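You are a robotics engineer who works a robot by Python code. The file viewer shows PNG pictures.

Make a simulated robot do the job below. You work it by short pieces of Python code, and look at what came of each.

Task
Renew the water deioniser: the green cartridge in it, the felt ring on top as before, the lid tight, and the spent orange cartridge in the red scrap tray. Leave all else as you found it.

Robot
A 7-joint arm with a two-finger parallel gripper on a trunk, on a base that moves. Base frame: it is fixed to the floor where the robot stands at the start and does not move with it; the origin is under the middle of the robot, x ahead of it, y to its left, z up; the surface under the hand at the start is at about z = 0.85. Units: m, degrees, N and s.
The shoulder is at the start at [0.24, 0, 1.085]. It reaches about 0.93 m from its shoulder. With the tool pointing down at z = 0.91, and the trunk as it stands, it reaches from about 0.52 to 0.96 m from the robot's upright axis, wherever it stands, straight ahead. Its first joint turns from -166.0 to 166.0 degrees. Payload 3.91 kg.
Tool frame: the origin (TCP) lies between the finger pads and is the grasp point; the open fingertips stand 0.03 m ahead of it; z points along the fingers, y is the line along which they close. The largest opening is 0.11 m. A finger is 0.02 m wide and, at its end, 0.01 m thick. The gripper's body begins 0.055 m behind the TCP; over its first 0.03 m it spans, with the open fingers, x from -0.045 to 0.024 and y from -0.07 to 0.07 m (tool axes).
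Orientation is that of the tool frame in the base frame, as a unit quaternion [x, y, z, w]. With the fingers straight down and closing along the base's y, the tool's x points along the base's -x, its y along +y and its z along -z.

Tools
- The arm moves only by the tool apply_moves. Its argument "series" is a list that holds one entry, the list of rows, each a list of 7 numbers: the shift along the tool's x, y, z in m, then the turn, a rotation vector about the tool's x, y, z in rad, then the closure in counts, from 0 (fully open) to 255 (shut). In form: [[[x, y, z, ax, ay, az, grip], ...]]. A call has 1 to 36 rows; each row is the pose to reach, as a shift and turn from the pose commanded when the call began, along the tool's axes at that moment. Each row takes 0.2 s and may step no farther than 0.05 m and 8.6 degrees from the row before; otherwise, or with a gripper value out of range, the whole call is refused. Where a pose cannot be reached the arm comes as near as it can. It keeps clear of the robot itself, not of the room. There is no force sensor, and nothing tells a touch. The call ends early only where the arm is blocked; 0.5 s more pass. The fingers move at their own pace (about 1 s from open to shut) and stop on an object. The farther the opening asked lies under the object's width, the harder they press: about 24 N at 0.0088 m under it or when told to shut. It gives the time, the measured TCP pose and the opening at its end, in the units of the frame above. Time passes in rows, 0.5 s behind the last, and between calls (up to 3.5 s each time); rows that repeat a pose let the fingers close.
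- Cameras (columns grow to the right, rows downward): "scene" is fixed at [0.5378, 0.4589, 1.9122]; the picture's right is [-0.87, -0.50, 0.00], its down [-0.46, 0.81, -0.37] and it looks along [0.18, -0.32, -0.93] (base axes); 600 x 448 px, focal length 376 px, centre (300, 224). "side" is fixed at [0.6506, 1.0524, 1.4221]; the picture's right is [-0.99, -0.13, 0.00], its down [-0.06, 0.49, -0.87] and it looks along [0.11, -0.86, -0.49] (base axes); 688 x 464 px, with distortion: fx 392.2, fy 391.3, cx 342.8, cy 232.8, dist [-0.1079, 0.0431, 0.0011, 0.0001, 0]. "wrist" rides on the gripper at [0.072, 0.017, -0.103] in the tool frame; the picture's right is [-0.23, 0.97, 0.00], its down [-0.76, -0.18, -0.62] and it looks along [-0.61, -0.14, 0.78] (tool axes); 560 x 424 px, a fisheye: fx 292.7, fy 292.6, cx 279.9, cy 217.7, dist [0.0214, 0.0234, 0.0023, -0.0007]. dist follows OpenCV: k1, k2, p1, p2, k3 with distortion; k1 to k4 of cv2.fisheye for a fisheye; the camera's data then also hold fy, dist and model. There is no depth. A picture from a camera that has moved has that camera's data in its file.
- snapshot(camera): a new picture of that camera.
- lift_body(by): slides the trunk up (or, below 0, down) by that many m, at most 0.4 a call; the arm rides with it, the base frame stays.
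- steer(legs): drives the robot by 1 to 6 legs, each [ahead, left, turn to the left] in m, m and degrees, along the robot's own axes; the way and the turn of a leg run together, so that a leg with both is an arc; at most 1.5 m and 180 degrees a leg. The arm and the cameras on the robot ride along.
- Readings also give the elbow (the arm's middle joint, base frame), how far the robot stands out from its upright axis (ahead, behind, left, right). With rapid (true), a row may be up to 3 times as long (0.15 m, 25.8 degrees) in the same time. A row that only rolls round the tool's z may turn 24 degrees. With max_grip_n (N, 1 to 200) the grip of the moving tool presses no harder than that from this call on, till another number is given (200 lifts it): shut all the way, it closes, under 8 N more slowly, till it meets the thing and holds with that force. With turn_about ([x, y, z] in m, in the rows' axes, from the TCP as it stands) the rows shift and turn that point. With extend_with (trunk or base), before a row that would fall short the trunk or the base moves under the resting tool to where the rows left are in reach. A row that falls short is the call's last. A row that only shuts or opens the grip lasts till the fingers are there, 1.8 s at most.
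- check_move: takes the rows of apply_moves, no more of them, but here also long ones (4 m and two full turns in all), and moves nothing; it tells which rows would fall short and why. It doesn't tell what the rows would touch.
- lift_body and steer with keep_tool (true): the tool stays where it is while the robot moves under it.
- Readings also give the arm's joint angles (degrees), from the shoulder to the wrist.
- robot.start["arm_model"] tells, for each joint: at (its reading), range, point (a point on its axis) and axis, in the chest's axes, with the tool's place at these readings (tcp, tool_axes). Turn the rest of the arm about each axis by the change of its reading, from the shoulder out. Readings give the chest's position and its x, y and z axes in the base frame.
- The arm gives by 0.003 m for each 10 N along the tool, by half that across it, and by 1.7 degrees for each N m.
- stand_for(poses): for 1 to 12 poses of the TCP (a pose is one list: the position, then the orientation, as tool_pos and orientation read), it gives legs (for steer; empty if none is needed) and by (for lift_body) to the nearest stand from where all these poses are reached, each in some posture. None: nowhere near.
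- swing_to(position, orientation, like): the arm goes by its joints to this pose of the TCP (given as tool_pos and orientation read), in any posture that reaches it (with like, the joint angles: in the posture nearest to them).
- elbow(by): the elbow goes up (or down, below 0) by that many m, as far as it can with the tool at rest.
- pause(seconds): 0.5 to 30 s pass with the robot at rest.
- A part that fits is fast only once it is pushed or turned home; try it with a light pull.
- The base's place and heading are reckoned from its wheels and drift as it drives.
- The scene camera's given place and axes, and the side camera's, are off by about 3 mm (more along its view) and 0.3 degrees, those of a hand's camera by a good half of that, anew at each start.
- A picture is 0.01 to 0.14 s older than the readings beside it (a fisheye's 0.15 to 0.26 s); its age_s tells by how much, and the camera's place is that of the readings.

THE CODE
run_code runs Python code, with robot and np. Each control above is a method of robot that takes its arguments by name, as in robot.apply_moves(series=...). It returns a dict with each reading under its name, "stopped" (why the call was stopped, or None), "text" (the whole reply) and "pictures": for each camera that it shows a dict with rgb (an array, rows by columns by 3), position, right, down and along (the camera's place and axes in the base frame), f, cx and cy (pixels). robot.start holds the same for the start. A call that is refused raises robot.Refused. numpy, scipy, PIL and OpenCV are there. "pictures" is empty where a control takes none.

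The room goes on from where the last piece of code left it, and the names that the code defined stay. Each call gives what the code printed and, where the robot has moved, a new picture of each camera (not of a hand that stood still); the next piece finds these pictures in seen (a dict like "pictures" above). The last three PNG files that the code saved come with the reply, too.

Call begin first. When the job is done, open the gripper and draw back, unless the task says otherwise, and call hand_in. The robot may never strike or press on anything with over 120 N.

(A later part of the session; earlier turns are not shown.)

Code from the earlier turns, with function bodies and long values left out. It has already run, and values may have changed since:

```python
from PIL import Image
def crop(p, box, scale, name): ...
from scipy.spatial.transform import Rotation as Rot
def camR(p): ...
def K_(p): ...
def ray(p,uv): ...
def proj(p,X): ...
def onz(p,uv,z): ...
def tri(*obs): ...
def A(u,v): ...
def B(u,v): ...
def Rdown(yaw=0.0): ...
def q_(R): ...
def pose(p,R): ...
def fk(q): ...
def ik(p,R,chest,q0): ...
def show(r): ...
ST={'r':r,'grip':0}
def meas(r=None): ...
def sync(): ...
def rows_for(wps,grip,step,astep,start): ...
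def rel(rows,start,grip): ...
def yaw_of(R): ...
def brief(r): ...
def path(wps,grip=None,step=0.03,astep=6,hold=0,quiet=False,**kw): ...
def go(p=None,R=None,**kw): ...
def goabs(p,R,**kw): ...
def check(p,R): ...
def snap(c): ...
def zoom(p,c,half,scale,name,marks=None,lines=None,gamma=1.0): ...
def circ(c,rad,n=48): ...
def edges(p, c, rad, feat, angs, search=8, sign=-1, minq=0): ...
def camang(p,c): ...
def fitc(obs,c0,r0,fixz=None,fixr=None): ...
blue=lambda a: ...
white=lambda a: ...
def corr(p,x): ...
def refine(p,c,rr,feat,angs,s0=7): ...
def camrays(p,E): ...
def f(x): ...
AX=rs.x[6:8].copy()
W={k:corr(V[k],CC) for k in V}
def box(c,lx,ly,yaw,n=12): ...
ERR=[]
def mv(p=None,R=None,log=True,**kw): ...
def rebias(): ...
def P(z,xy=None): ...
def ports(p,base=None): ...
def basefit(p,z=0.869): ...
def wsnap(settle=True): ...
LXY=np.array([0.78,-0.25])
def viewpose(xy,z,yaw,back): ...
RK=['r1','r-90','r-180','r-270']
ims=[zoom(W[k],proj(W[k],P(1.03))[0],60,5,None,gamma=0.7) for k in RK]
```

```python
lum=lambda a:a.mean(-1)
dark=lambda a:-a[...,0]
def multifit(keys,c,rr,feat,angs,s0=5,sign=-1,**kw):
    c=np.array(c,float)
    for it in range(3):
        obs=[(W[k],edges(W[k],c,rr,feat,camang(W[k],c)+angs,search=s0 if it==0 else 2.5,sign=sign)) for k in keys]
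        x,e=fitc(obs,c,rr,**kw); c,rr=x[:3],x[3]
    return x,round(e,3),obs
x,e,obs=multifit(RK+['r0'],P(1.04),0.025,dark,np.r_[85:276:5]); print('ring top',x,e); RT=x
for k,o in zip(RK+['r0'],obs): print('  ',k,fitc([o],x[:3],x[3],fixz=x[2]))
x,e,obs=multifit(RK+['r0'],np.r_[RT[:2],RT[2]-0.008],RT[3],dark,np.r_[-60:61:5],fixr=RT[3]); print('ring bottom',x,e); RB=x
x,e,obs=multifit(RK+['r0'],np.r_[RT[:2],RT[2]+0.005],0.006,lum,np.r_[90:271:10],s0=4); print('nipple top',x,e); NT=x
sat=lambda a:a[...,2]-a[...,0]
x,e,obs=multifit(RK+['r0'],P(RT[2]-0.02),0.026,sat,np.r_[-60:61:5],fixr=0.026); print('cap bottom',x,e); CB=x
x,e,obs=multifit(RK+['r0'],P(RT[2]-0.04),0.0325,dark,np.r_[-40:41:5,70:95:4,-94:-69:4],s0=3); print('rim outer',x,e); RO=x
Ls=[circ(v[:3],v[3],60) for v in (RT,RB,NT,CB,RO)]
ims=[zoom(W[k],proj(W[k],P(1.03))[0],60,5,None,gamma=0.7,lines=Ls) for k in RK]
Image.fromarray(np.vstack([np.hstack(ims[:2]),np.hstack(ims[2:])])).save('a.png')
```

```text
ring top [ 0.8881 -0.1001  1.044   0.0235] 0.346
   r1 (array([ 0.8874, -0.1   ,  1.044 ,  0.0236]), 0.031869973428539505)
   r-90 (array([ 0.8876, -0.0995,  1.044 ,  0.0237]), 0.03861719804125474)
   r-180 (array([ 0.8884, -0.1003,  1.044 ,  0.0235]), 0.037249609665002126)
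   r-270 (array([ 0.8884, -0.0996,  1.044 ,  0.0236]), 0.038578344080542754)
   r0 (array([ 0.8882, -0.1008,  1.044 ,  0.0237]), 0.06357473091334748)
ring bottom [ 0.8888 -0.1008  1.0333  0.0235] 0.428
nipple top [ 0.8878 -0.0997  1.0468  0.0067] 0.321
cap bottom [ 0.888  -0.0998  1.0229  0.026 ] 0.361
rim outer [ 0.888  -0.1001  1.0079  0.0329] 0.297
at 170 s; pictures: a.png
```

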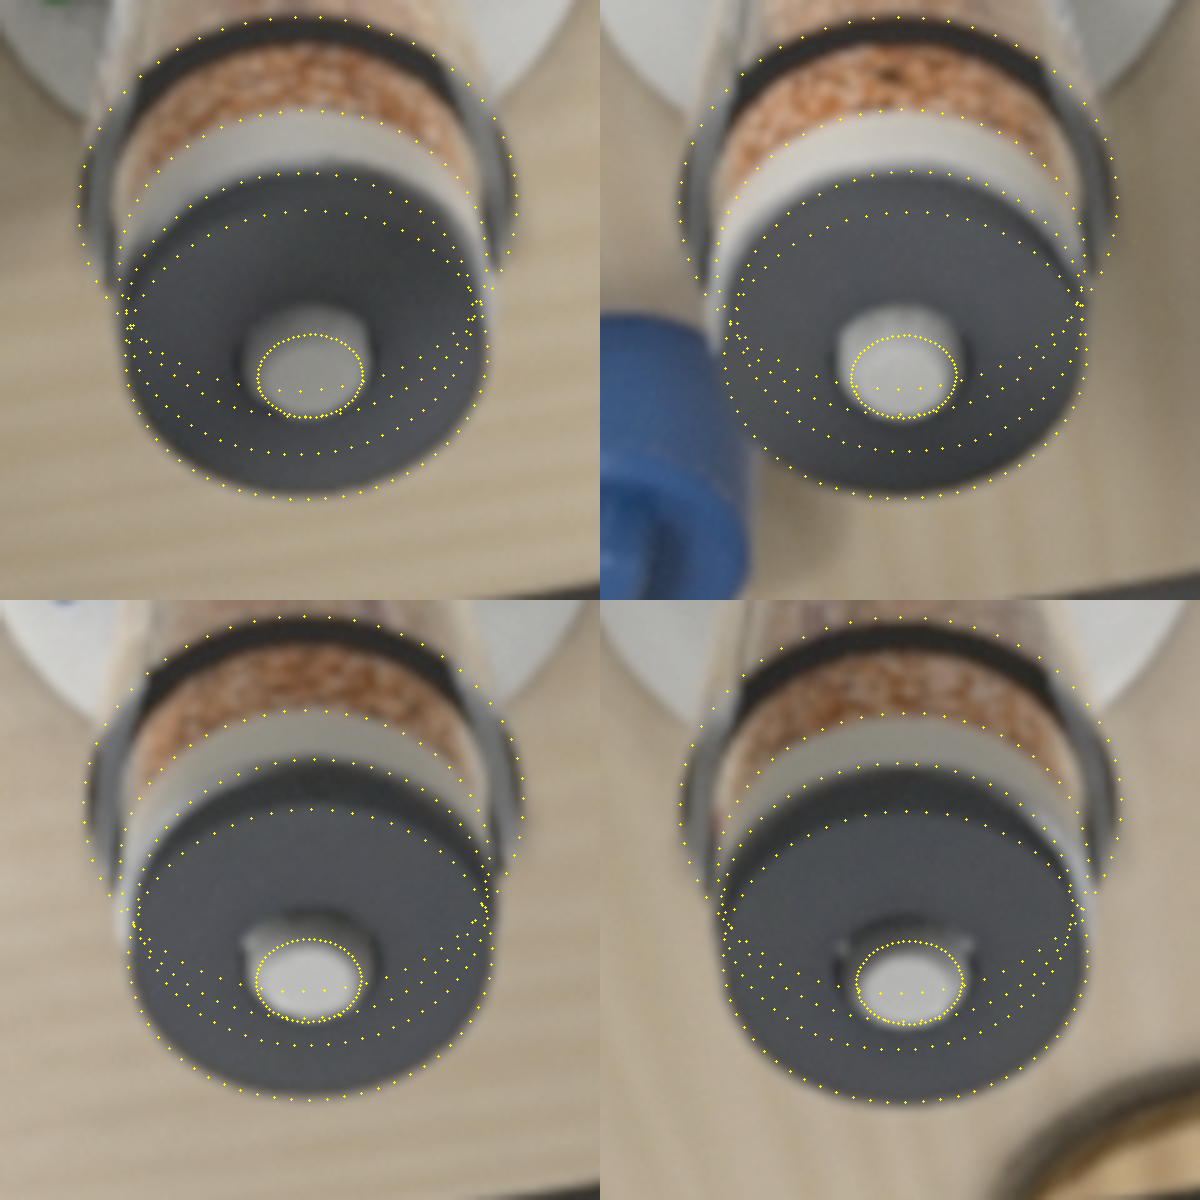

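```python
# constant camera-in-tool transform, averaged
ks_=[k for k in W if 'cmd' in W[k]]
Tp=np.mean([W[k]['tool'][1].T@(W[k]['position']-W[k]['tool'][0]) for k in ks_],0)
TR=Rot.from_matrix([camR(W[k])@W[k]['tool'][1] for k in ks_]).mean().as_matrix()
print(Tp,TR,np.std([W[k]['tool'][1].T@(W[k]['position']-W[k]['tool'][0]) for k in ks_],0))
def intool(p):
    q=dict(p); q['position']=Tp; q['right'],q['down'],q['along']=TR; return q
def atpose(p,pose_):
    q=dict(p); q['position']=pose_[0]+pose_[1]@Tp; q['right'],q['down'],q['along']=TR@pose_[1].T; return q
t=np.linspace(0,1,10)[:,None]
def seg(a,b): return np.array(a)*(1-t)+np.array(b)*t
def fing(w): 
    return [seg((sx*0.01,sy*w/2,0.03),(sx*0.01,sy*w/2,-0.02)) for sx in(-1,1) for sy in(-1,1)]+[seg((-0.01,sy*w/2,0.03),(0.01,sy*w/2,0.03)) for sy in(-1,1)]
q=intool(W['r-180'])
Image.fromarray(np.hstack([zoom(q,c_,50,6,None,gamma=0.6,lines=fing(0.1095)) for c_ in [(160,215),(400,175)]])).save('b.png')
mv(np.array([0.90,0.0,1.13]),Rdown(-135),astep=8)
mv(np.array([0.93,0.15,1.13]),Rdown(0),astep=8)
GXY=np.array([1.04,0.285])
for i,(y,back,z) in enumerate([(0,0.04,1.08),(-50,0.04,1.08),(50,0.04,1.08)]):
    p_,R_=viewpose(GXY,z,y,back)
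    if y==50: check(p_,R_); break
    mv(p_,R_,astep=8,hold=2); W['G%d'%i]=wsnap()
Image.fromarray(np.hstack([zoom(W[k],proj(W[k],P(0.98,GXY))[0],90,4,None,gamma=0.8) for k in ['G0','G1']])).save('a.png')
```

```text
[ 0.0742  0.0203 -0.1036] [[-0.2291  0.9734  0.0003]
 [-0.7604 -0.1788 -0.6243]
 [-0.6077 -0.1432  0.7812]] [0.001  0.0009 0.0006]
t 173.7 p [ 0.8988 -0.0003  1.1305] yaw -134.8 err mm [-1.2 -0.3  0.5] deg [-0.21 -0.09  0.18] w 0.1093 q [66.3, 104.4, -72.2, 107.4, -70.7, 102.1, 0.2] 
t 177.6 p [0.9297 0.1506 1.1302] yaw 0.5 err mm [-0.3  0.6  0.2] deg [-0.11 -0.11  0.46] w 0.1093 q [44.6, 105.7, -74.8, 101.6, -71.4, 101.2, -119.6] 
t 179.3 p [1.0006 0.2834 1.0795] yaw 0.1 err mm [ 0.6 -1.6 -0.5] deg [-0.34 -0.11  0.11] w 0.1093 q [20.7, 103.1, -84.8, 81.2, -77.9, 97.1, -118.5] 
t 181.6 p [1.0133 0.316  1.0789] yaw -50.1 err mm [-1.   0.4 -1.1] deg [-0.26 -0.01 -0.05] w 0.1093 q [14.8, 105.2, -88.9, 74.2, -75.8, 95.4, -69.7] 
every row is in reach
at 182 s; pictures: scene, wrist, side, b.png, a.png
```

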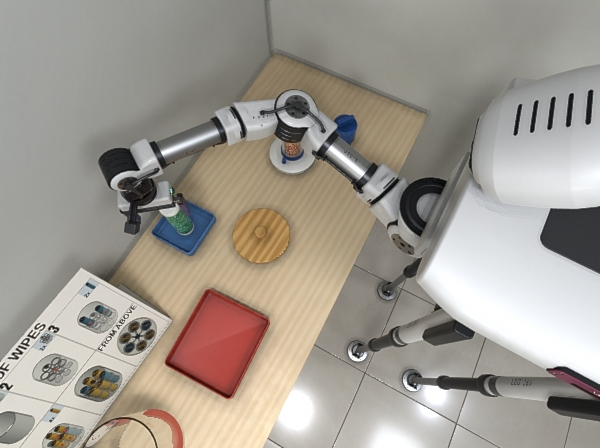

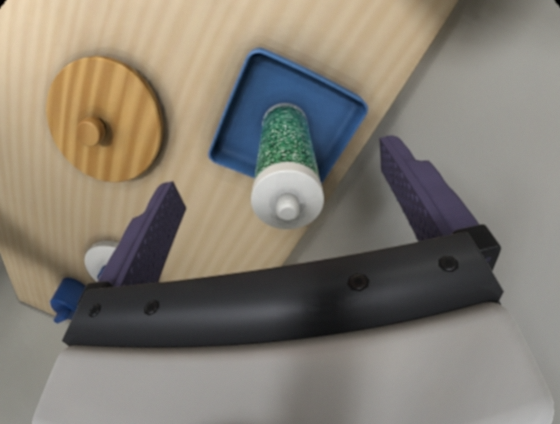

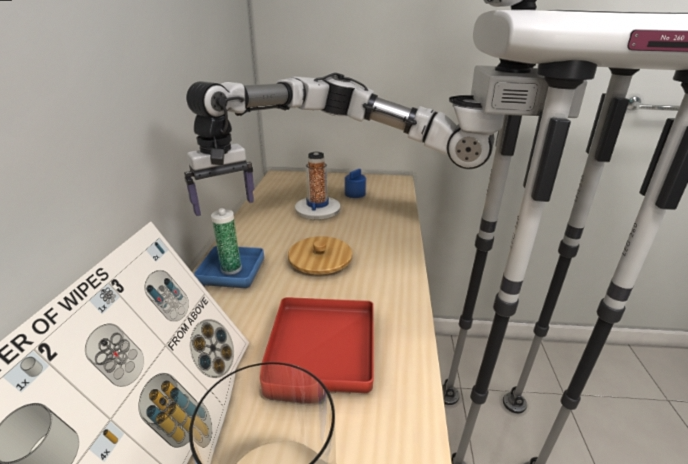

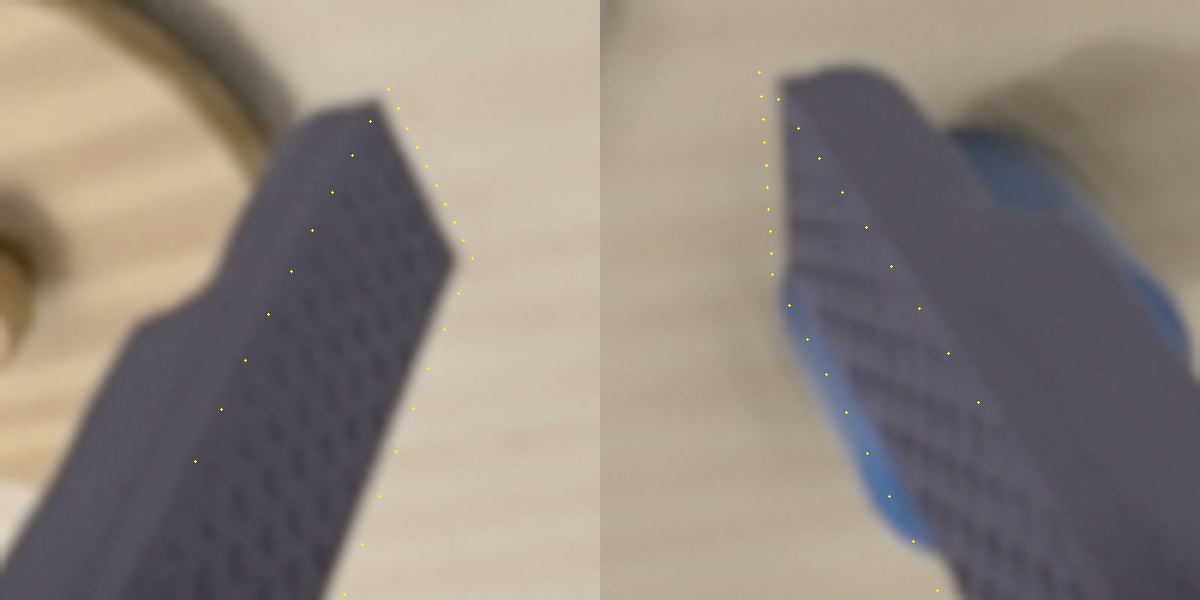

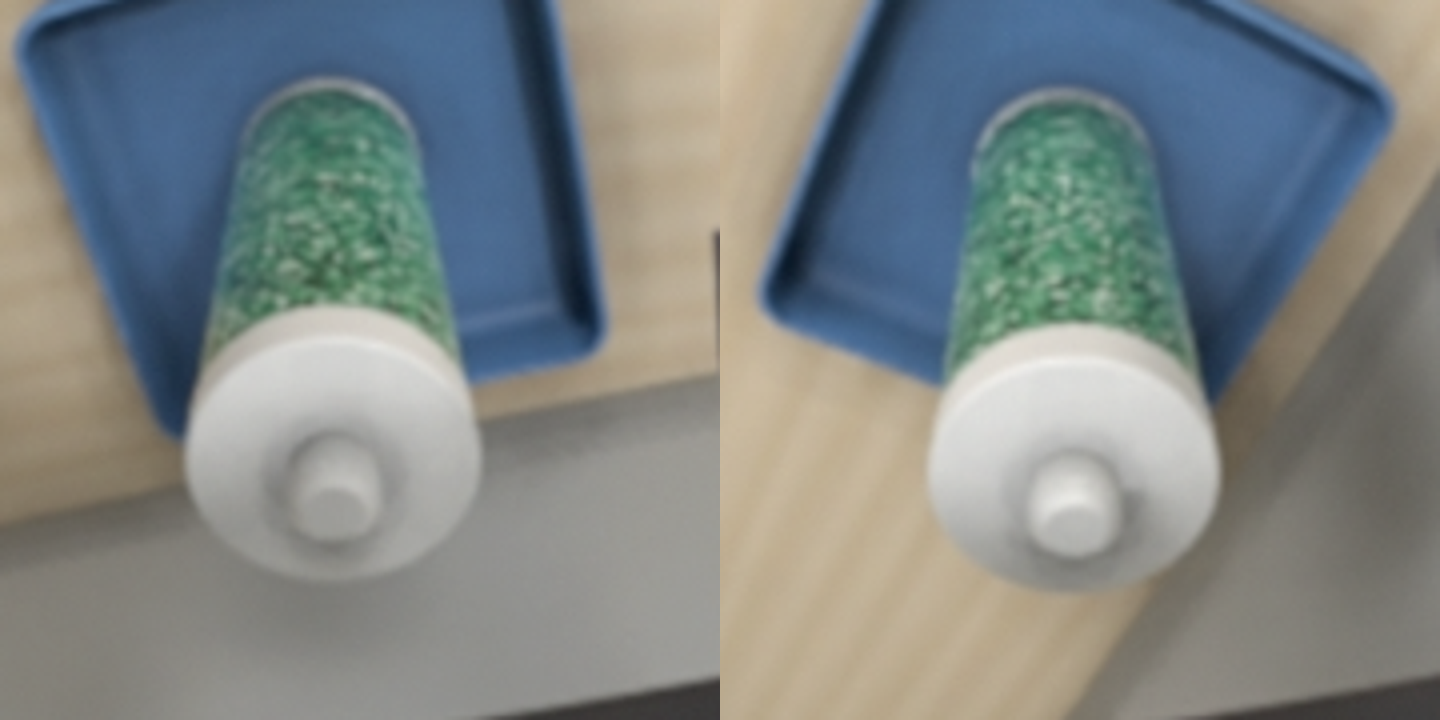

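```python
mv(viewpose(GXY,1.08,0,0.04)[0],Rdown(0),astep=8)
p_,R_=viewpose(GXY,1.08,40,0.04); mv(p_,R_,astep=8,hold=2); W['G2']=wsnap()
GK=['G0','G1','G2']
print(tri((W['G0'],(0,0)),(W['G1'],(1,1))) and '')
x,e,obs=multifit(GK,P(1.016,GXY+[-0.003,0.0]),0.0258,white,np.r_[85:276:5],s0=8); print('cap top',x,e); GT=x
for k,o in zip(GK,obs): print('  ',k,fitc([o],x[:3],x[3],fixz=x[2]))
x,e,obs=multifit(GK,np.r_[GT[:2],GT[2]-0.011],GT[3],lambda a:a[...,0],np.r_[-60:61:5],fixr=GT[3]); print('cap bottom',x,e); GB=x
Ls=[circ(v[:3],v[3],60) for v in (GT,GB)]+[circ(np.r_[GT[:2],0.856],GT[3]),circ(np.r_[GT[:2],GT[2]+0.014],0.006,24)]
Image.fromarray(np.hstack([zoom(W[k],proj(W[k],P(0.97,GXY))[0],(55,80),5,None,gamma=0.9,lines=Ls) for k in GK])).save('a.png')
print(ST['r']['elbow'])
```

```text
t 183.9 p [0.9993 0.2862 1.0804] yaw 0.3 err mm [-0.7  1.2  0.4] deg [-0.11 -0.23  0.34] w 0.1093 q [20.7, 103.1, -84.7, 81.4, -77.9, 97.1, -118.4] 
t 185.3 p [1.0092 0.2593 1.0814] yaw 40.1 err mm [-0.2  0.   1.4] deg [0.11 0.04 0.13] w 0.1093 q [23.2, 101.2, -82.5, 81.1, -80.0, 98.8, -160.8] 

cap top [1.0395 0.2807 1.0136 0.0259] 0.424
   G0 (array([1.0395, 0.2778, 1.0136, 0.0265]), 0.08058626816197928)
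   G1 (array([1.0402, 0.2801, 1.0136, 0.026 ]), 0.24228061932637934)
   G2 (array([1.039 , 0.2808, 1.0136, 0.026 ]), 0.034974748050097676)
cap bottom [1.0398 0.2795 1.0023 0.0259] 0.31
[0.798, -0.026, 1.2246]
at 186 s; pictures: scene, wrist, side, a.png
```

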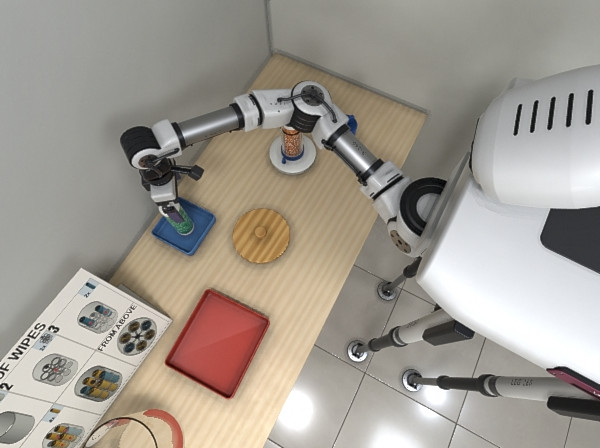

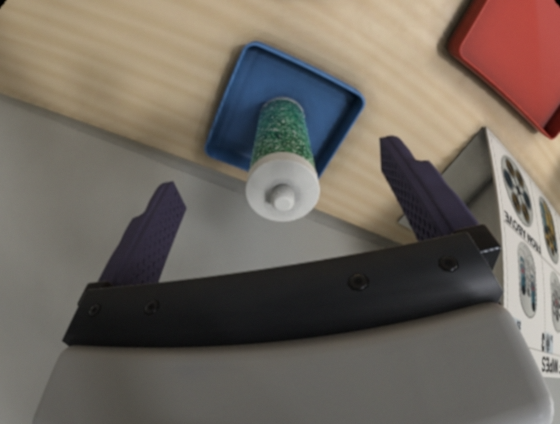

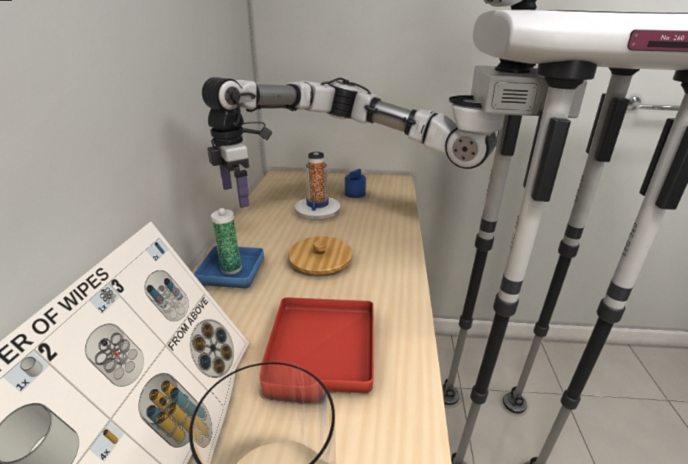

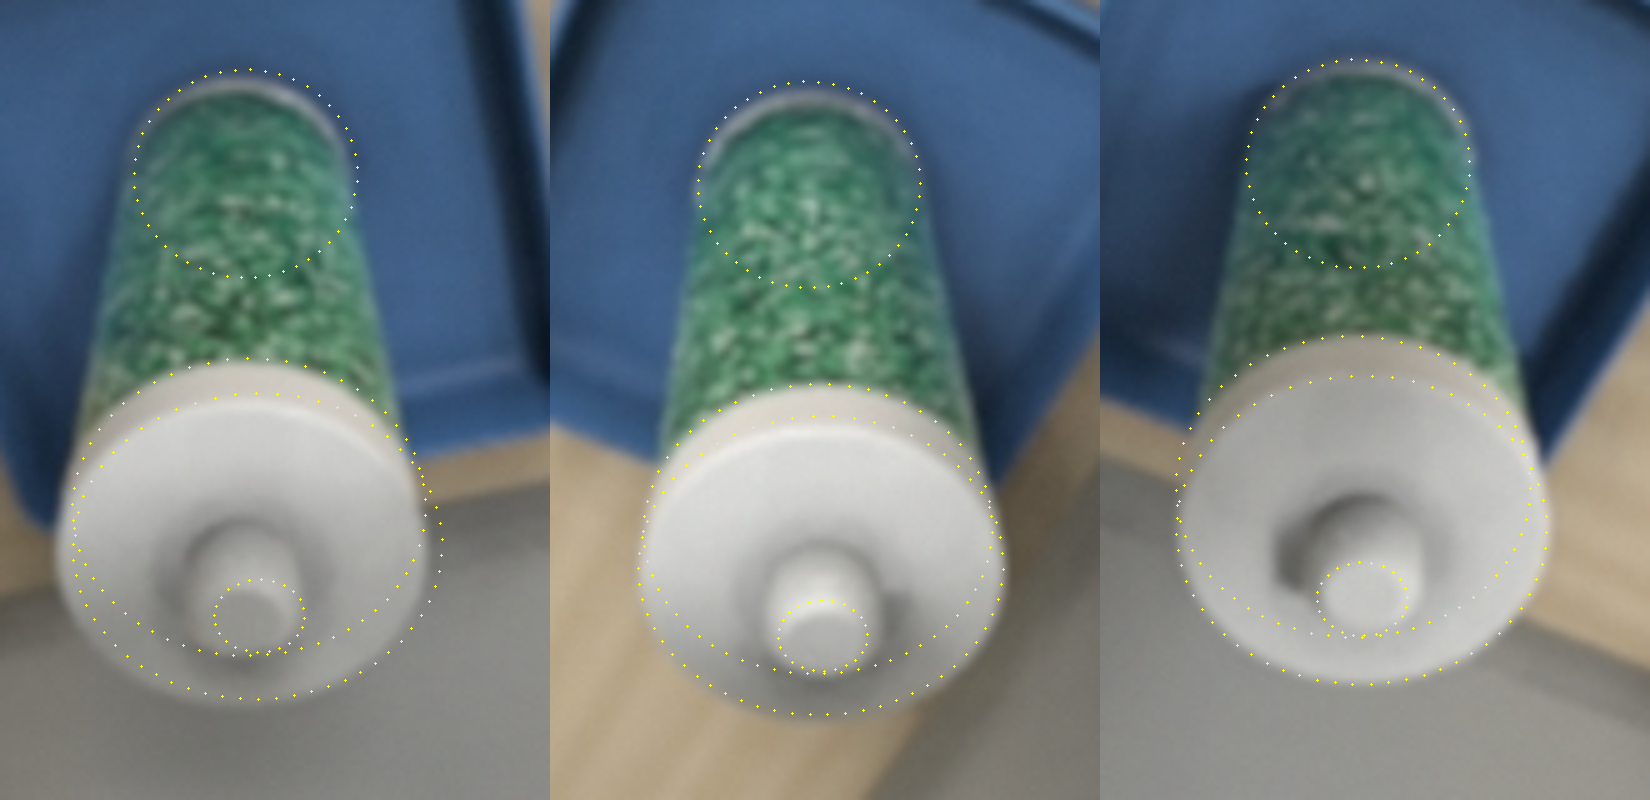

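```python
mv(np.array([0.97,0.2,1.13]),Rdown(0),astep=8)
mv(P(1.12),Rdown(0),step=0.03,hold=1)
check(P(1.21),Rdown(0))
mv(P(1.08),Rdown(0),step=0.01,grip=60,hold=2)
mv(P(1.046),Rdown(0),step=0.006,hold=2)
W['o0']=wsnap()
def toolview(p):
    # picture in a virtual frame: TCP at origin, base-like axes (yaw 0, z up)
    return atpose(p,(np.zeros(3),Rdown(0)))
def fit_tool(p,z,rr,feat,angs,s0=6,**kw):
    q=toolview(p); c=np.array([0,0,z],float)
    for it in range(4):
        E=edges(q,c,rr,feat,180+angs,search=s0 if it==0 else 3); x,e=fitc([(q,E)],c,rr,**kw); c,rr=x[:3],x[3]
    return x,round(e,3)
x,e=fit_tool(W['o0'],RT[2]-1.046,RT[3],dark,np.r_[85:276:5],fixr=RT[3]); print('ring in tool',x,e)
zoom(toolview(W['o0']),(280,170),(130,90),4,'a.png',gamma=0.7,lines=[circ(x[:3],x[3])])
print(np.array(ERR)[:,:3].mean(0)*1000, np.degrees(np.array(ERR)[:,3:].mean(0)))
```

```text
t 187.3 p [0.9688 0.1995 1.1284] yaw -0.1 err mm [-1.2 -0.5 -1.6] deg [-0.   -0.11 -0.11] w 0.1093 q [34.7, 106.7, -78.7, 91.3, -72.9, 100.4, -120.1] 
t 189.9 p [ 0.8886 -0.1     1.1207] yaw 0.1 err mm [ 0.4 -0.   0.7] deg [ 0.11 -0.23  0.11] w 0.1093 q [77.0, 102.7, -73.3, 104.9, -73.1, 102.2, -148.5] 
every row is in reach
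t 191.3 p [ 0.8875 -0.0986  1.0802] yaw 0.1 err mm [-0.7  1.4  0.2] deg [-0.   -0.23  0.11] w 0.0845 q [77.6, 99.7, -76.8, 107.6, -76.6, 99.3, -147.9] 
t 193.0 p [ 0.8887 -0.0995  1.0463] yaw 0.1 err mm [0.5 0.5 0.3] deg [-0.   -0.23  0.11] w 0.0845 q [77.9, 97.3, -79.9, 109.3, -79.8, 96.9, -147.5] 
ring in tool [-0.0017 -0.0007 -0.0016  0.0235] 0.059
a.png origin 150 80 scale 4
[-0.2844  0.2596 -0.0308] [-0.0542 -0.0888  0.1442]
at 194 s; pictures: scene, wrist, side, a.png
```

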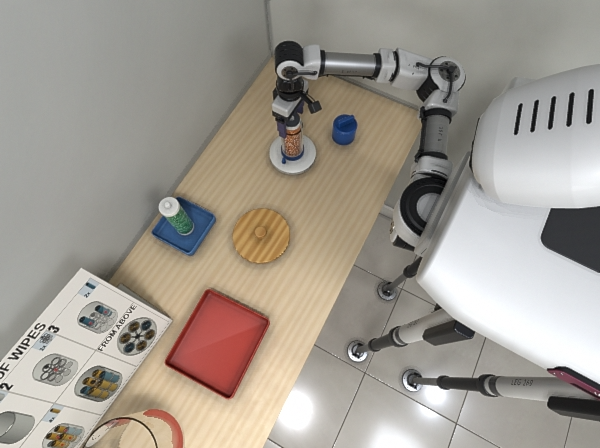

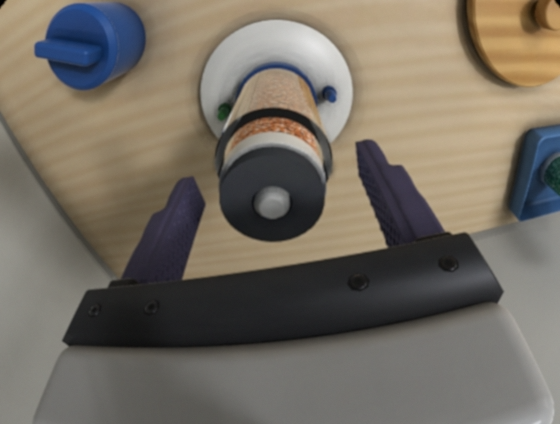

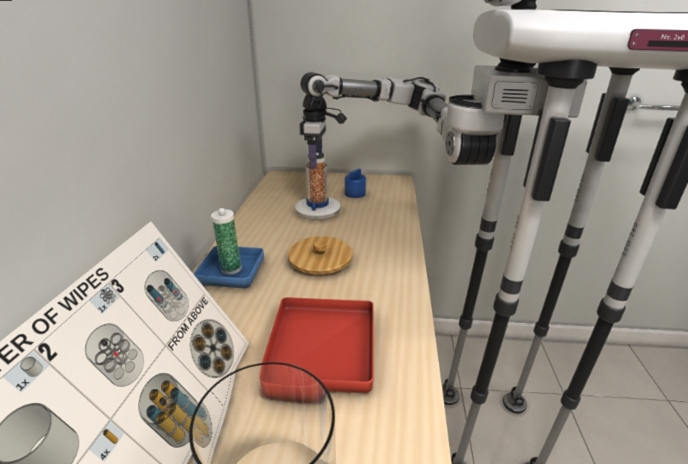

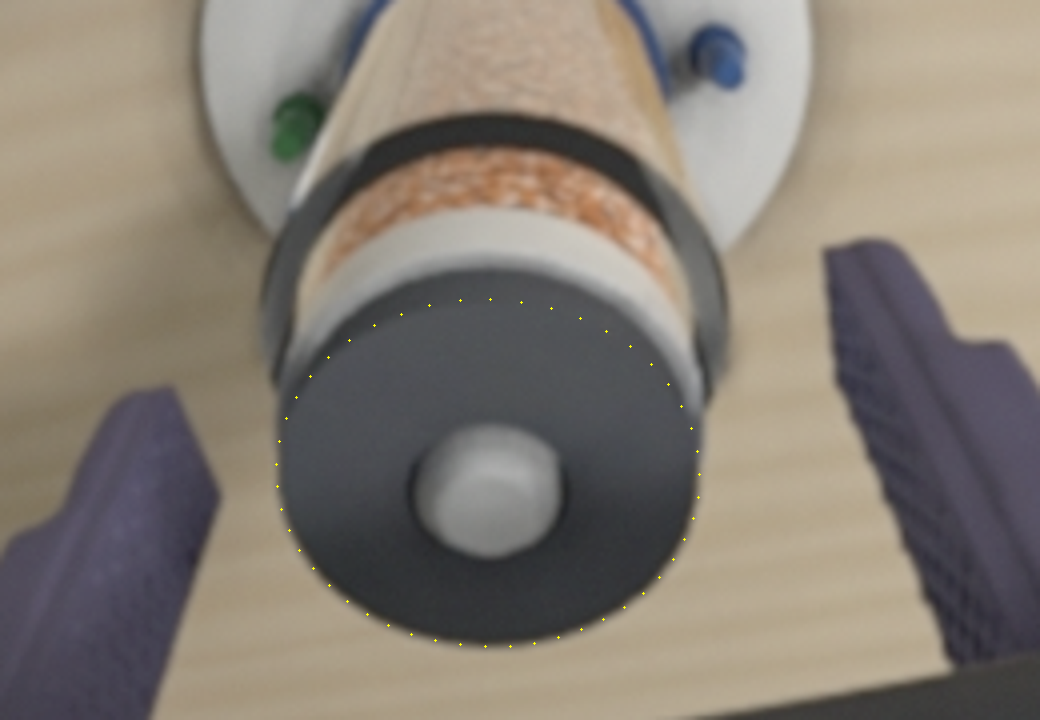

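```python
mv(grip=255,log=False,max_grip_n=20); W['o1']=wsnap()
for z in [1.049,1.056,1.07]:
    r=mv(P(z),Rdown(0),step=0.003,hold=2,log=False)
W['o2']=wsnap()
for k in ['o1','o2']: print(fit_tool(W[k],RT[2]-1.046,RT[3],dark,np.r_[130:231:5],fixr=RT[3]))
```

```text
t 195.2 p [ 0.8875 -0.0989  1.0471] yaw 0.1 err mm [-0.7  1.1  1.1] deg [-0.   -0.23  0.11] w 0.0513 q [78.0, 97.2, -80.0, 109.4, -79.9, 96.9, -147.5] 
t 196.4 p [ 0.8886 -0.0998  1.0481] yaw 0.1 err mm [ 0.4  0.2 -0.9] deg [-0.   -0.23  0.11] w 0.0513 q [77.9, 97.4, -79.8, 109.3, -79.7, 97.0, -147.5] 
t 197.5 p [ 0.8886 -0.1015  1.055 ] yaw 0.1 err mm [ 0.4 -1.5 -1. ] deg [-0.   -0.23  0.11] w 0.0513 q [77.9, 97.8, -79.2, 108.9, -79.0, 97.5, -147.7] 
t 199.2 p [ 0.8894 -0.0995  1.0701] yaw 0.1 err mm [1.2 0.5 0.1] deg [-0.   -0.23  0.11] w 0.0513 q [77.7, 99.0, -77.7, 108.1, -77.6, 98.7, -147.9] 
(array([-0.001 ,  0.0003, -0.0011,  0.0235]), 0.007)
(array([-0.0977,  0.0214,  0.1036,  0.0235]), 0.0)
at 200 s; pictures: scene, wrist, side
```

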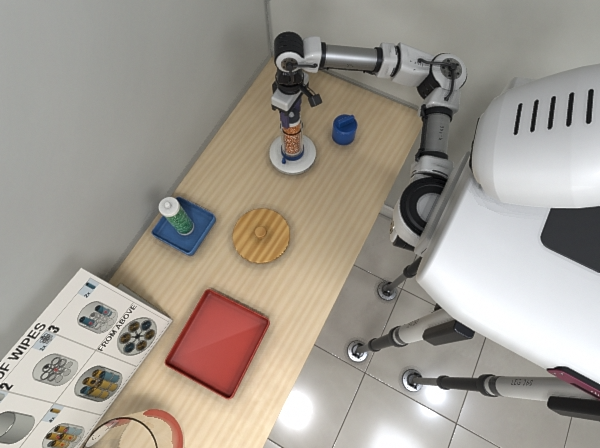

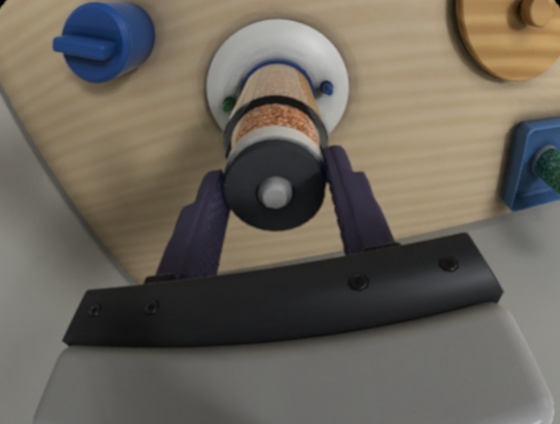

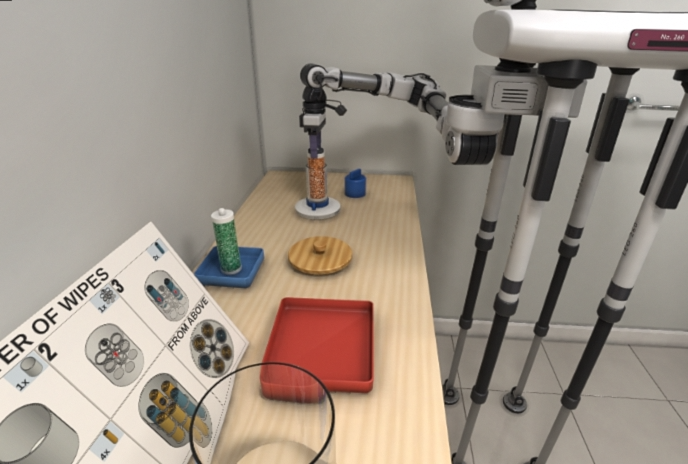

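```python
W['o3']=wsnap()
for k in ['o2','o3']: print(fit_tool(W[k],-0.009,RT[3],dark,np.r_[110:251:5],s0=5,fixr=RT[3]))
sdn=snap('side')
Image.fromarray(np.hstack([zoom(toolview(W[k]),(280,160),(80,90),4,None,gamma=0.7) for k in ['o1','o3']])).save('a.png')
zoom(sdn,(317,175),(40,55),8,'b.png'); print(ST['r']['width'])
```

```text
(array([-0.0006,  0.0003, -0.0104,  0.0235]), 0.047)
(array([-0.0006,  0.0003, -0.0104,  0.0235]), 0.056)
b.png origin 277 120 scale 8
0.0513
at 200 s; pictures: scene, wrist, side, a.png, b.png
```

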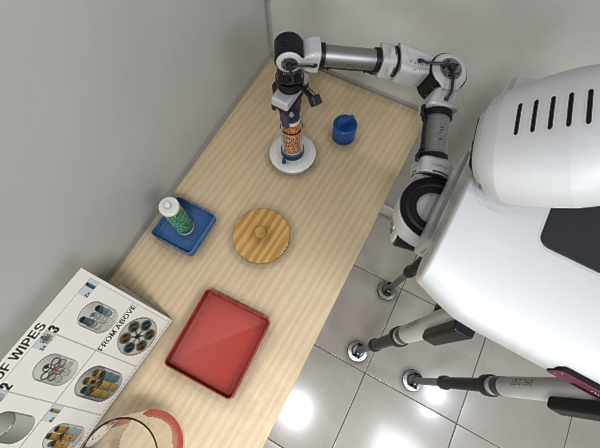

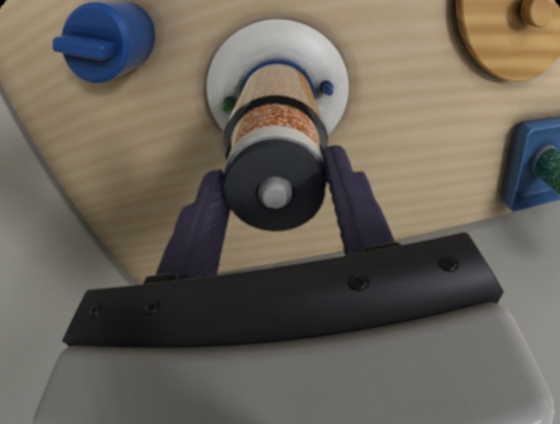

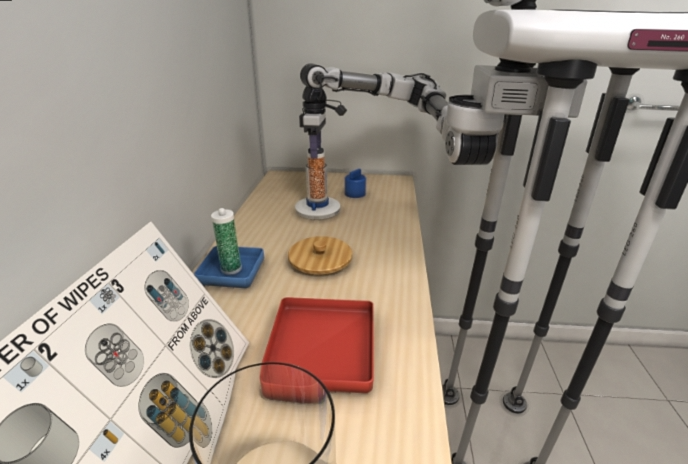

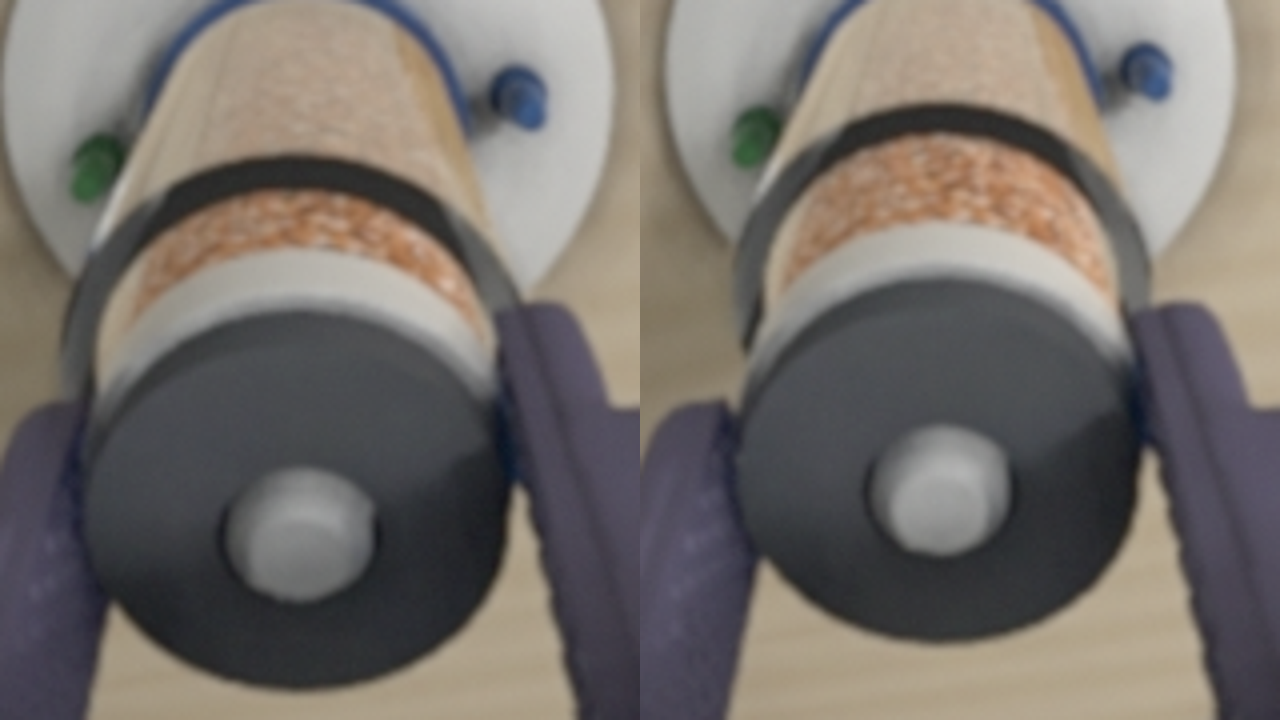

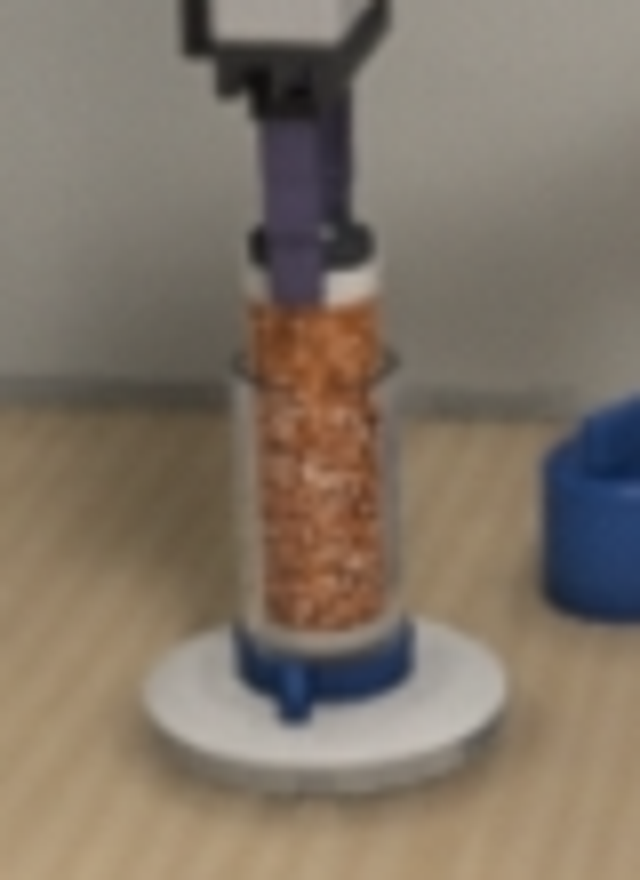

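```python
def ringz(z=-0.009):
    w=wsnap(); x,e=fit_tool(w,z,RT[3],dark,np.r_[110:251:5],s0=4,fixr=RT[3]); return x[:3],e,w
ST['r']=robot.pause(seconds=3); print(ringz()[:2])
for z in [1.064,1.060,1.057,1.055,1.053]:
    r=mv(P(z),Rdown(0),step=0.002,hold=2,log=False); x,e,w=ringz(); print('    ring in tool',x,e,'base',basefit(w)[0])
```

```text
(array([-0.0007,  0.0003, -0.0103]), 0.006)
t 204.8 p [ 0.8877 -0.1011  1.0649] yaw 0.1 err mm [-0.5 -1.1  0.9] deg [-0.   -0.23  0.11] w 0.0513 q [77.8, 98.5, -78.3, 108.4, -78.2, 98.2, -147.8] 
    ring in tool [-0.0007  0.0003 -0.0104] 0.057 base [ 0.8877 -0.0997  0.869   0.0746]
t 206.2 p [ 0.8891 -0.0996  1.0598] yaw 0.1 err mm [ 0.9  0.4 -0.2] deg [-0.   -0.23  0.11] w 0.0513 q [77.8, 98.2, -78.6, 108.6, -78.5, 97.9, -147.7] 
    ring in tool [-0.0005  0.0003 -0.0105] 0.056 base [ 0.8876 -0.1002  0.869   0.0745]
t 207.6 p [ 0.8895 -0.0986  1.0577] yaw 0.1 err mm [1.3 1.4 0.7] deg [-0.   -0.23  0.11] w 0.0513 q [77.8, 98.0, -78.9, 108.8, -78.8, 97.7, -147.6] 
    ring in tool [-0.0005  0.0003 -0.0105] 0.057 base [ 0.8875 -0.0997  0.869   0.0746]
t 208.8 p [ 0.8878 -0.0985  1.0548] yaw 0.1 err mm [-0.4  1.5 -0.2] deg [-0.   -0.23  0.11] w 0.0513 q [77.9, 97.9, -79.1, 109.0, -79.0, 97.6, -147.6] 
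    ring in tool [-0.0006  0.0003 -0.0104] 0.047 base [ 0.8886 -0.1003  0.869   0.0749]
t 210.0 p [ 0.8878 -0.0987  1.0545] yaw 0.1 err mm [-0.4  1.3  1.5] deg [-0.   -0.23  0.11] w 0.0513 q [77.9, 97.8, -79.1, 109.0, -79.1, 97.5, -147.7] 
    ring in tool [-0.0005  0.0003 -0.0105] 0.011 base [ 0.8885 -0.1002  0.869   0.0749]
at 211 s; pictures: scene, wrist, side
```

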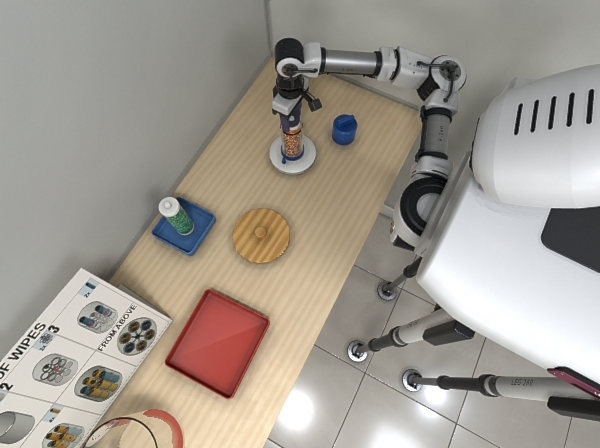

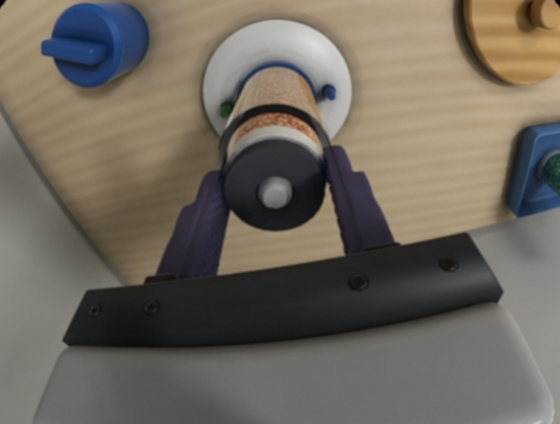

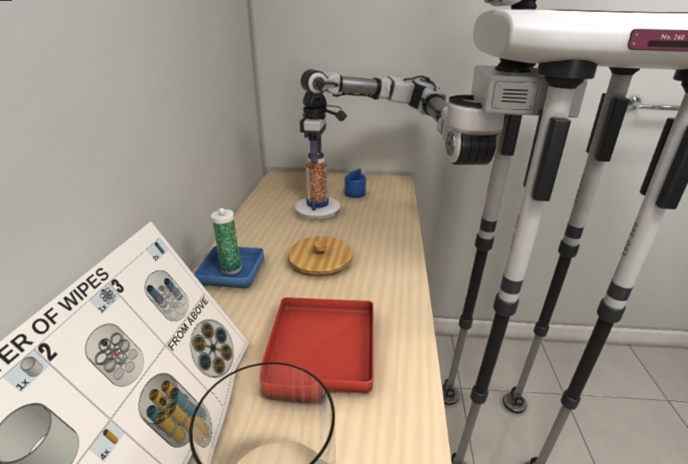

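```python
mv(P(1.055),Rdown(0),hold=1,log=False)
mv(grip=100,log=False,max_grip_n=200)
mv(P(1.046),Rdown(0),step=0.003,hold=2)
mv(grip=255,log=False); ST['r']=robot.pause(seconds=1.0)
print(ringz(-0.001)[:2],ST['r']['width'])
for z in [1.050,1.056,1.07]:
    r=mv(P(z),Rdown(0),step=0.003,hold=2,log=False); print(ringz(-0.002)[:2])
```

```text
t 211.0 p [ 0.8878 -0.0987  1.0545] yaw 0.1 err mm [-0.4  1.3 -0.5] deg [-0.   -0.23  0.11] w 0.0513 q [77.9, 97.8, -79.1, 109.0, -79.0, 97.5, -147.6] 
t 211.8 p [ 0.8863 -0.0996  1.0556] yaw 0.1 err mm [-1.9  0.4  0.6] deg [-0.   -0.23  0.11] w 0.0672 q [77.9, 97.9, -79.0, 108.9, -78.9, 97.6, -147.7] 
t 212.9 p [ 0.8882 -0.099   1.0455] yaw 0.1 err mm [-0.   1.  -0.5] deg [-0.   -0.23  0.11] w 0.0672 q [78.0, 97.2, -80.0, 109.3, -79.8, 96.9, -147.5] 
t 214.2 p [ 0.8882 -0.0992  1.0455] yaw 0.1 err mm [-0.   0.8 -0.5] deg [-0.   -0.23  0.11] w 0.0515 q [78.0, 97.2, -79.9, 109.3, -79.8, 96.9, -147.6] 
(array([-0.0013,  0.0006, -0.0016]), 0.006) 0.0515
t 216.6 p [ 0.8896 -0.0997  1.0497] yaw 0.1 err mm [ 1.4  0.3 -0.3] deg [-0.   -0.23  0.11] w 0.0515 q [77.9, 97.5, -79.6, 109.1, -79.5, 97.2, -147.6] 
(array([-0.0012,  0.0006, -0.0016]), 0.012)
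t 218.0 p [ 0.8886 -0.1018  1.0569] yaw 0.1 err mm [ 0.4 -1.8  0.9] deg [-0.   -0.23  0.11] w 0.0515 q [77.9, 97.9, -79.1, 108.8, -79.0, 97.6, -147.7] 
(array([-0.0012,  0.0005, -0.0016]), 0.007)
t 220.0 p [ 0.8897 -0.0997  1.0688] yaw 0.1 err mm [ 1.5  0.3 -1.2] deg [-0.   -0.23  0.11] w 0.0515 q [77.6, 98.9, -77.7, 108.0, -77.6, 98.6, -147.9] 
(array([-0.0012,  0.0006, -0.0016]), 0.054)
at 221 s; pictures: scene, wrist, side
```

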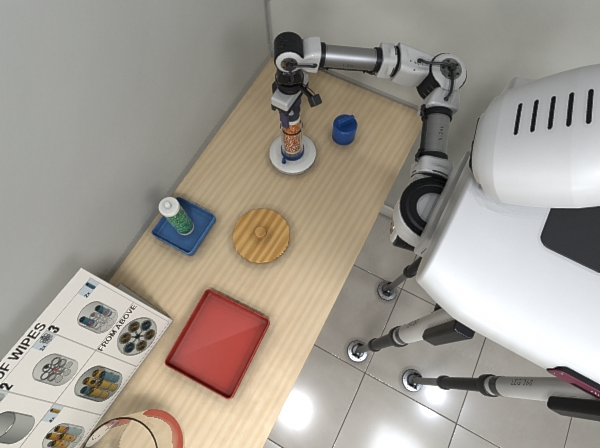

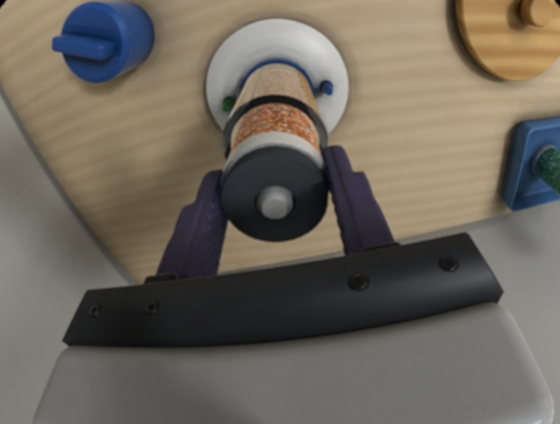

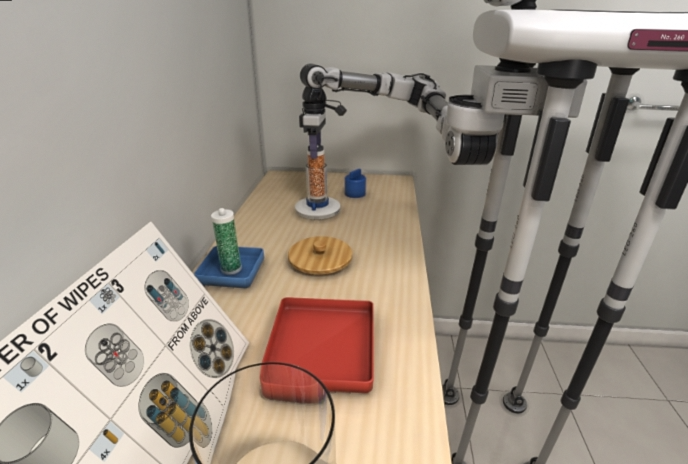

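```python
for z in [1.12,1.17,1.21]:
    r=mv(P(z),Rdown(0),step=0.008,hold=2)
    if r['stopped']: break
print(ringz(-0.002)[:2])
sdn=snap('side'); scn=snap('scene')
Image.fromarray(np.hstack([zoom(sdn,(317,155),(45,70),6,None),zoom(scn,(291,120),(45,70),6,None)])).save('a.png')
```

```text
t 222.4 p [ 0.8885 -0.0997  1.1201] yaw 0.1 err mm [0.3 0.3 0.1] deg [-0.   -0.23  0.11] w 0.0515 q [77.1, 103.4, -73.6, 104.6, -72.5, 101.8, -148.8] 
t 224.3 p [ 0.888  -0.0999  1.1694] yaw 0.1 err mm [-0.2  0.1 -0.6] deg [-0.   -0.23  0.11] w 0.0515 q [76.0, 106.9, -69.8, 100.3, -69.0, 105.7, -150.0] 
t 225.8 p [ 0.8882 -0.0998  1.2099] yaw 0.1 err mm [-0.   0.2 -0.1] deg [-0.   -0.23  0.11] w 0.0515 q [74.8, 109.9, -67.0, 95.9, -66.6, 109.1, -151.0] 
(array([-0.0012,  0.0005, -0.0015]), 0.015)
at 226 s; pictures: scene, wrist, side, a.png
```

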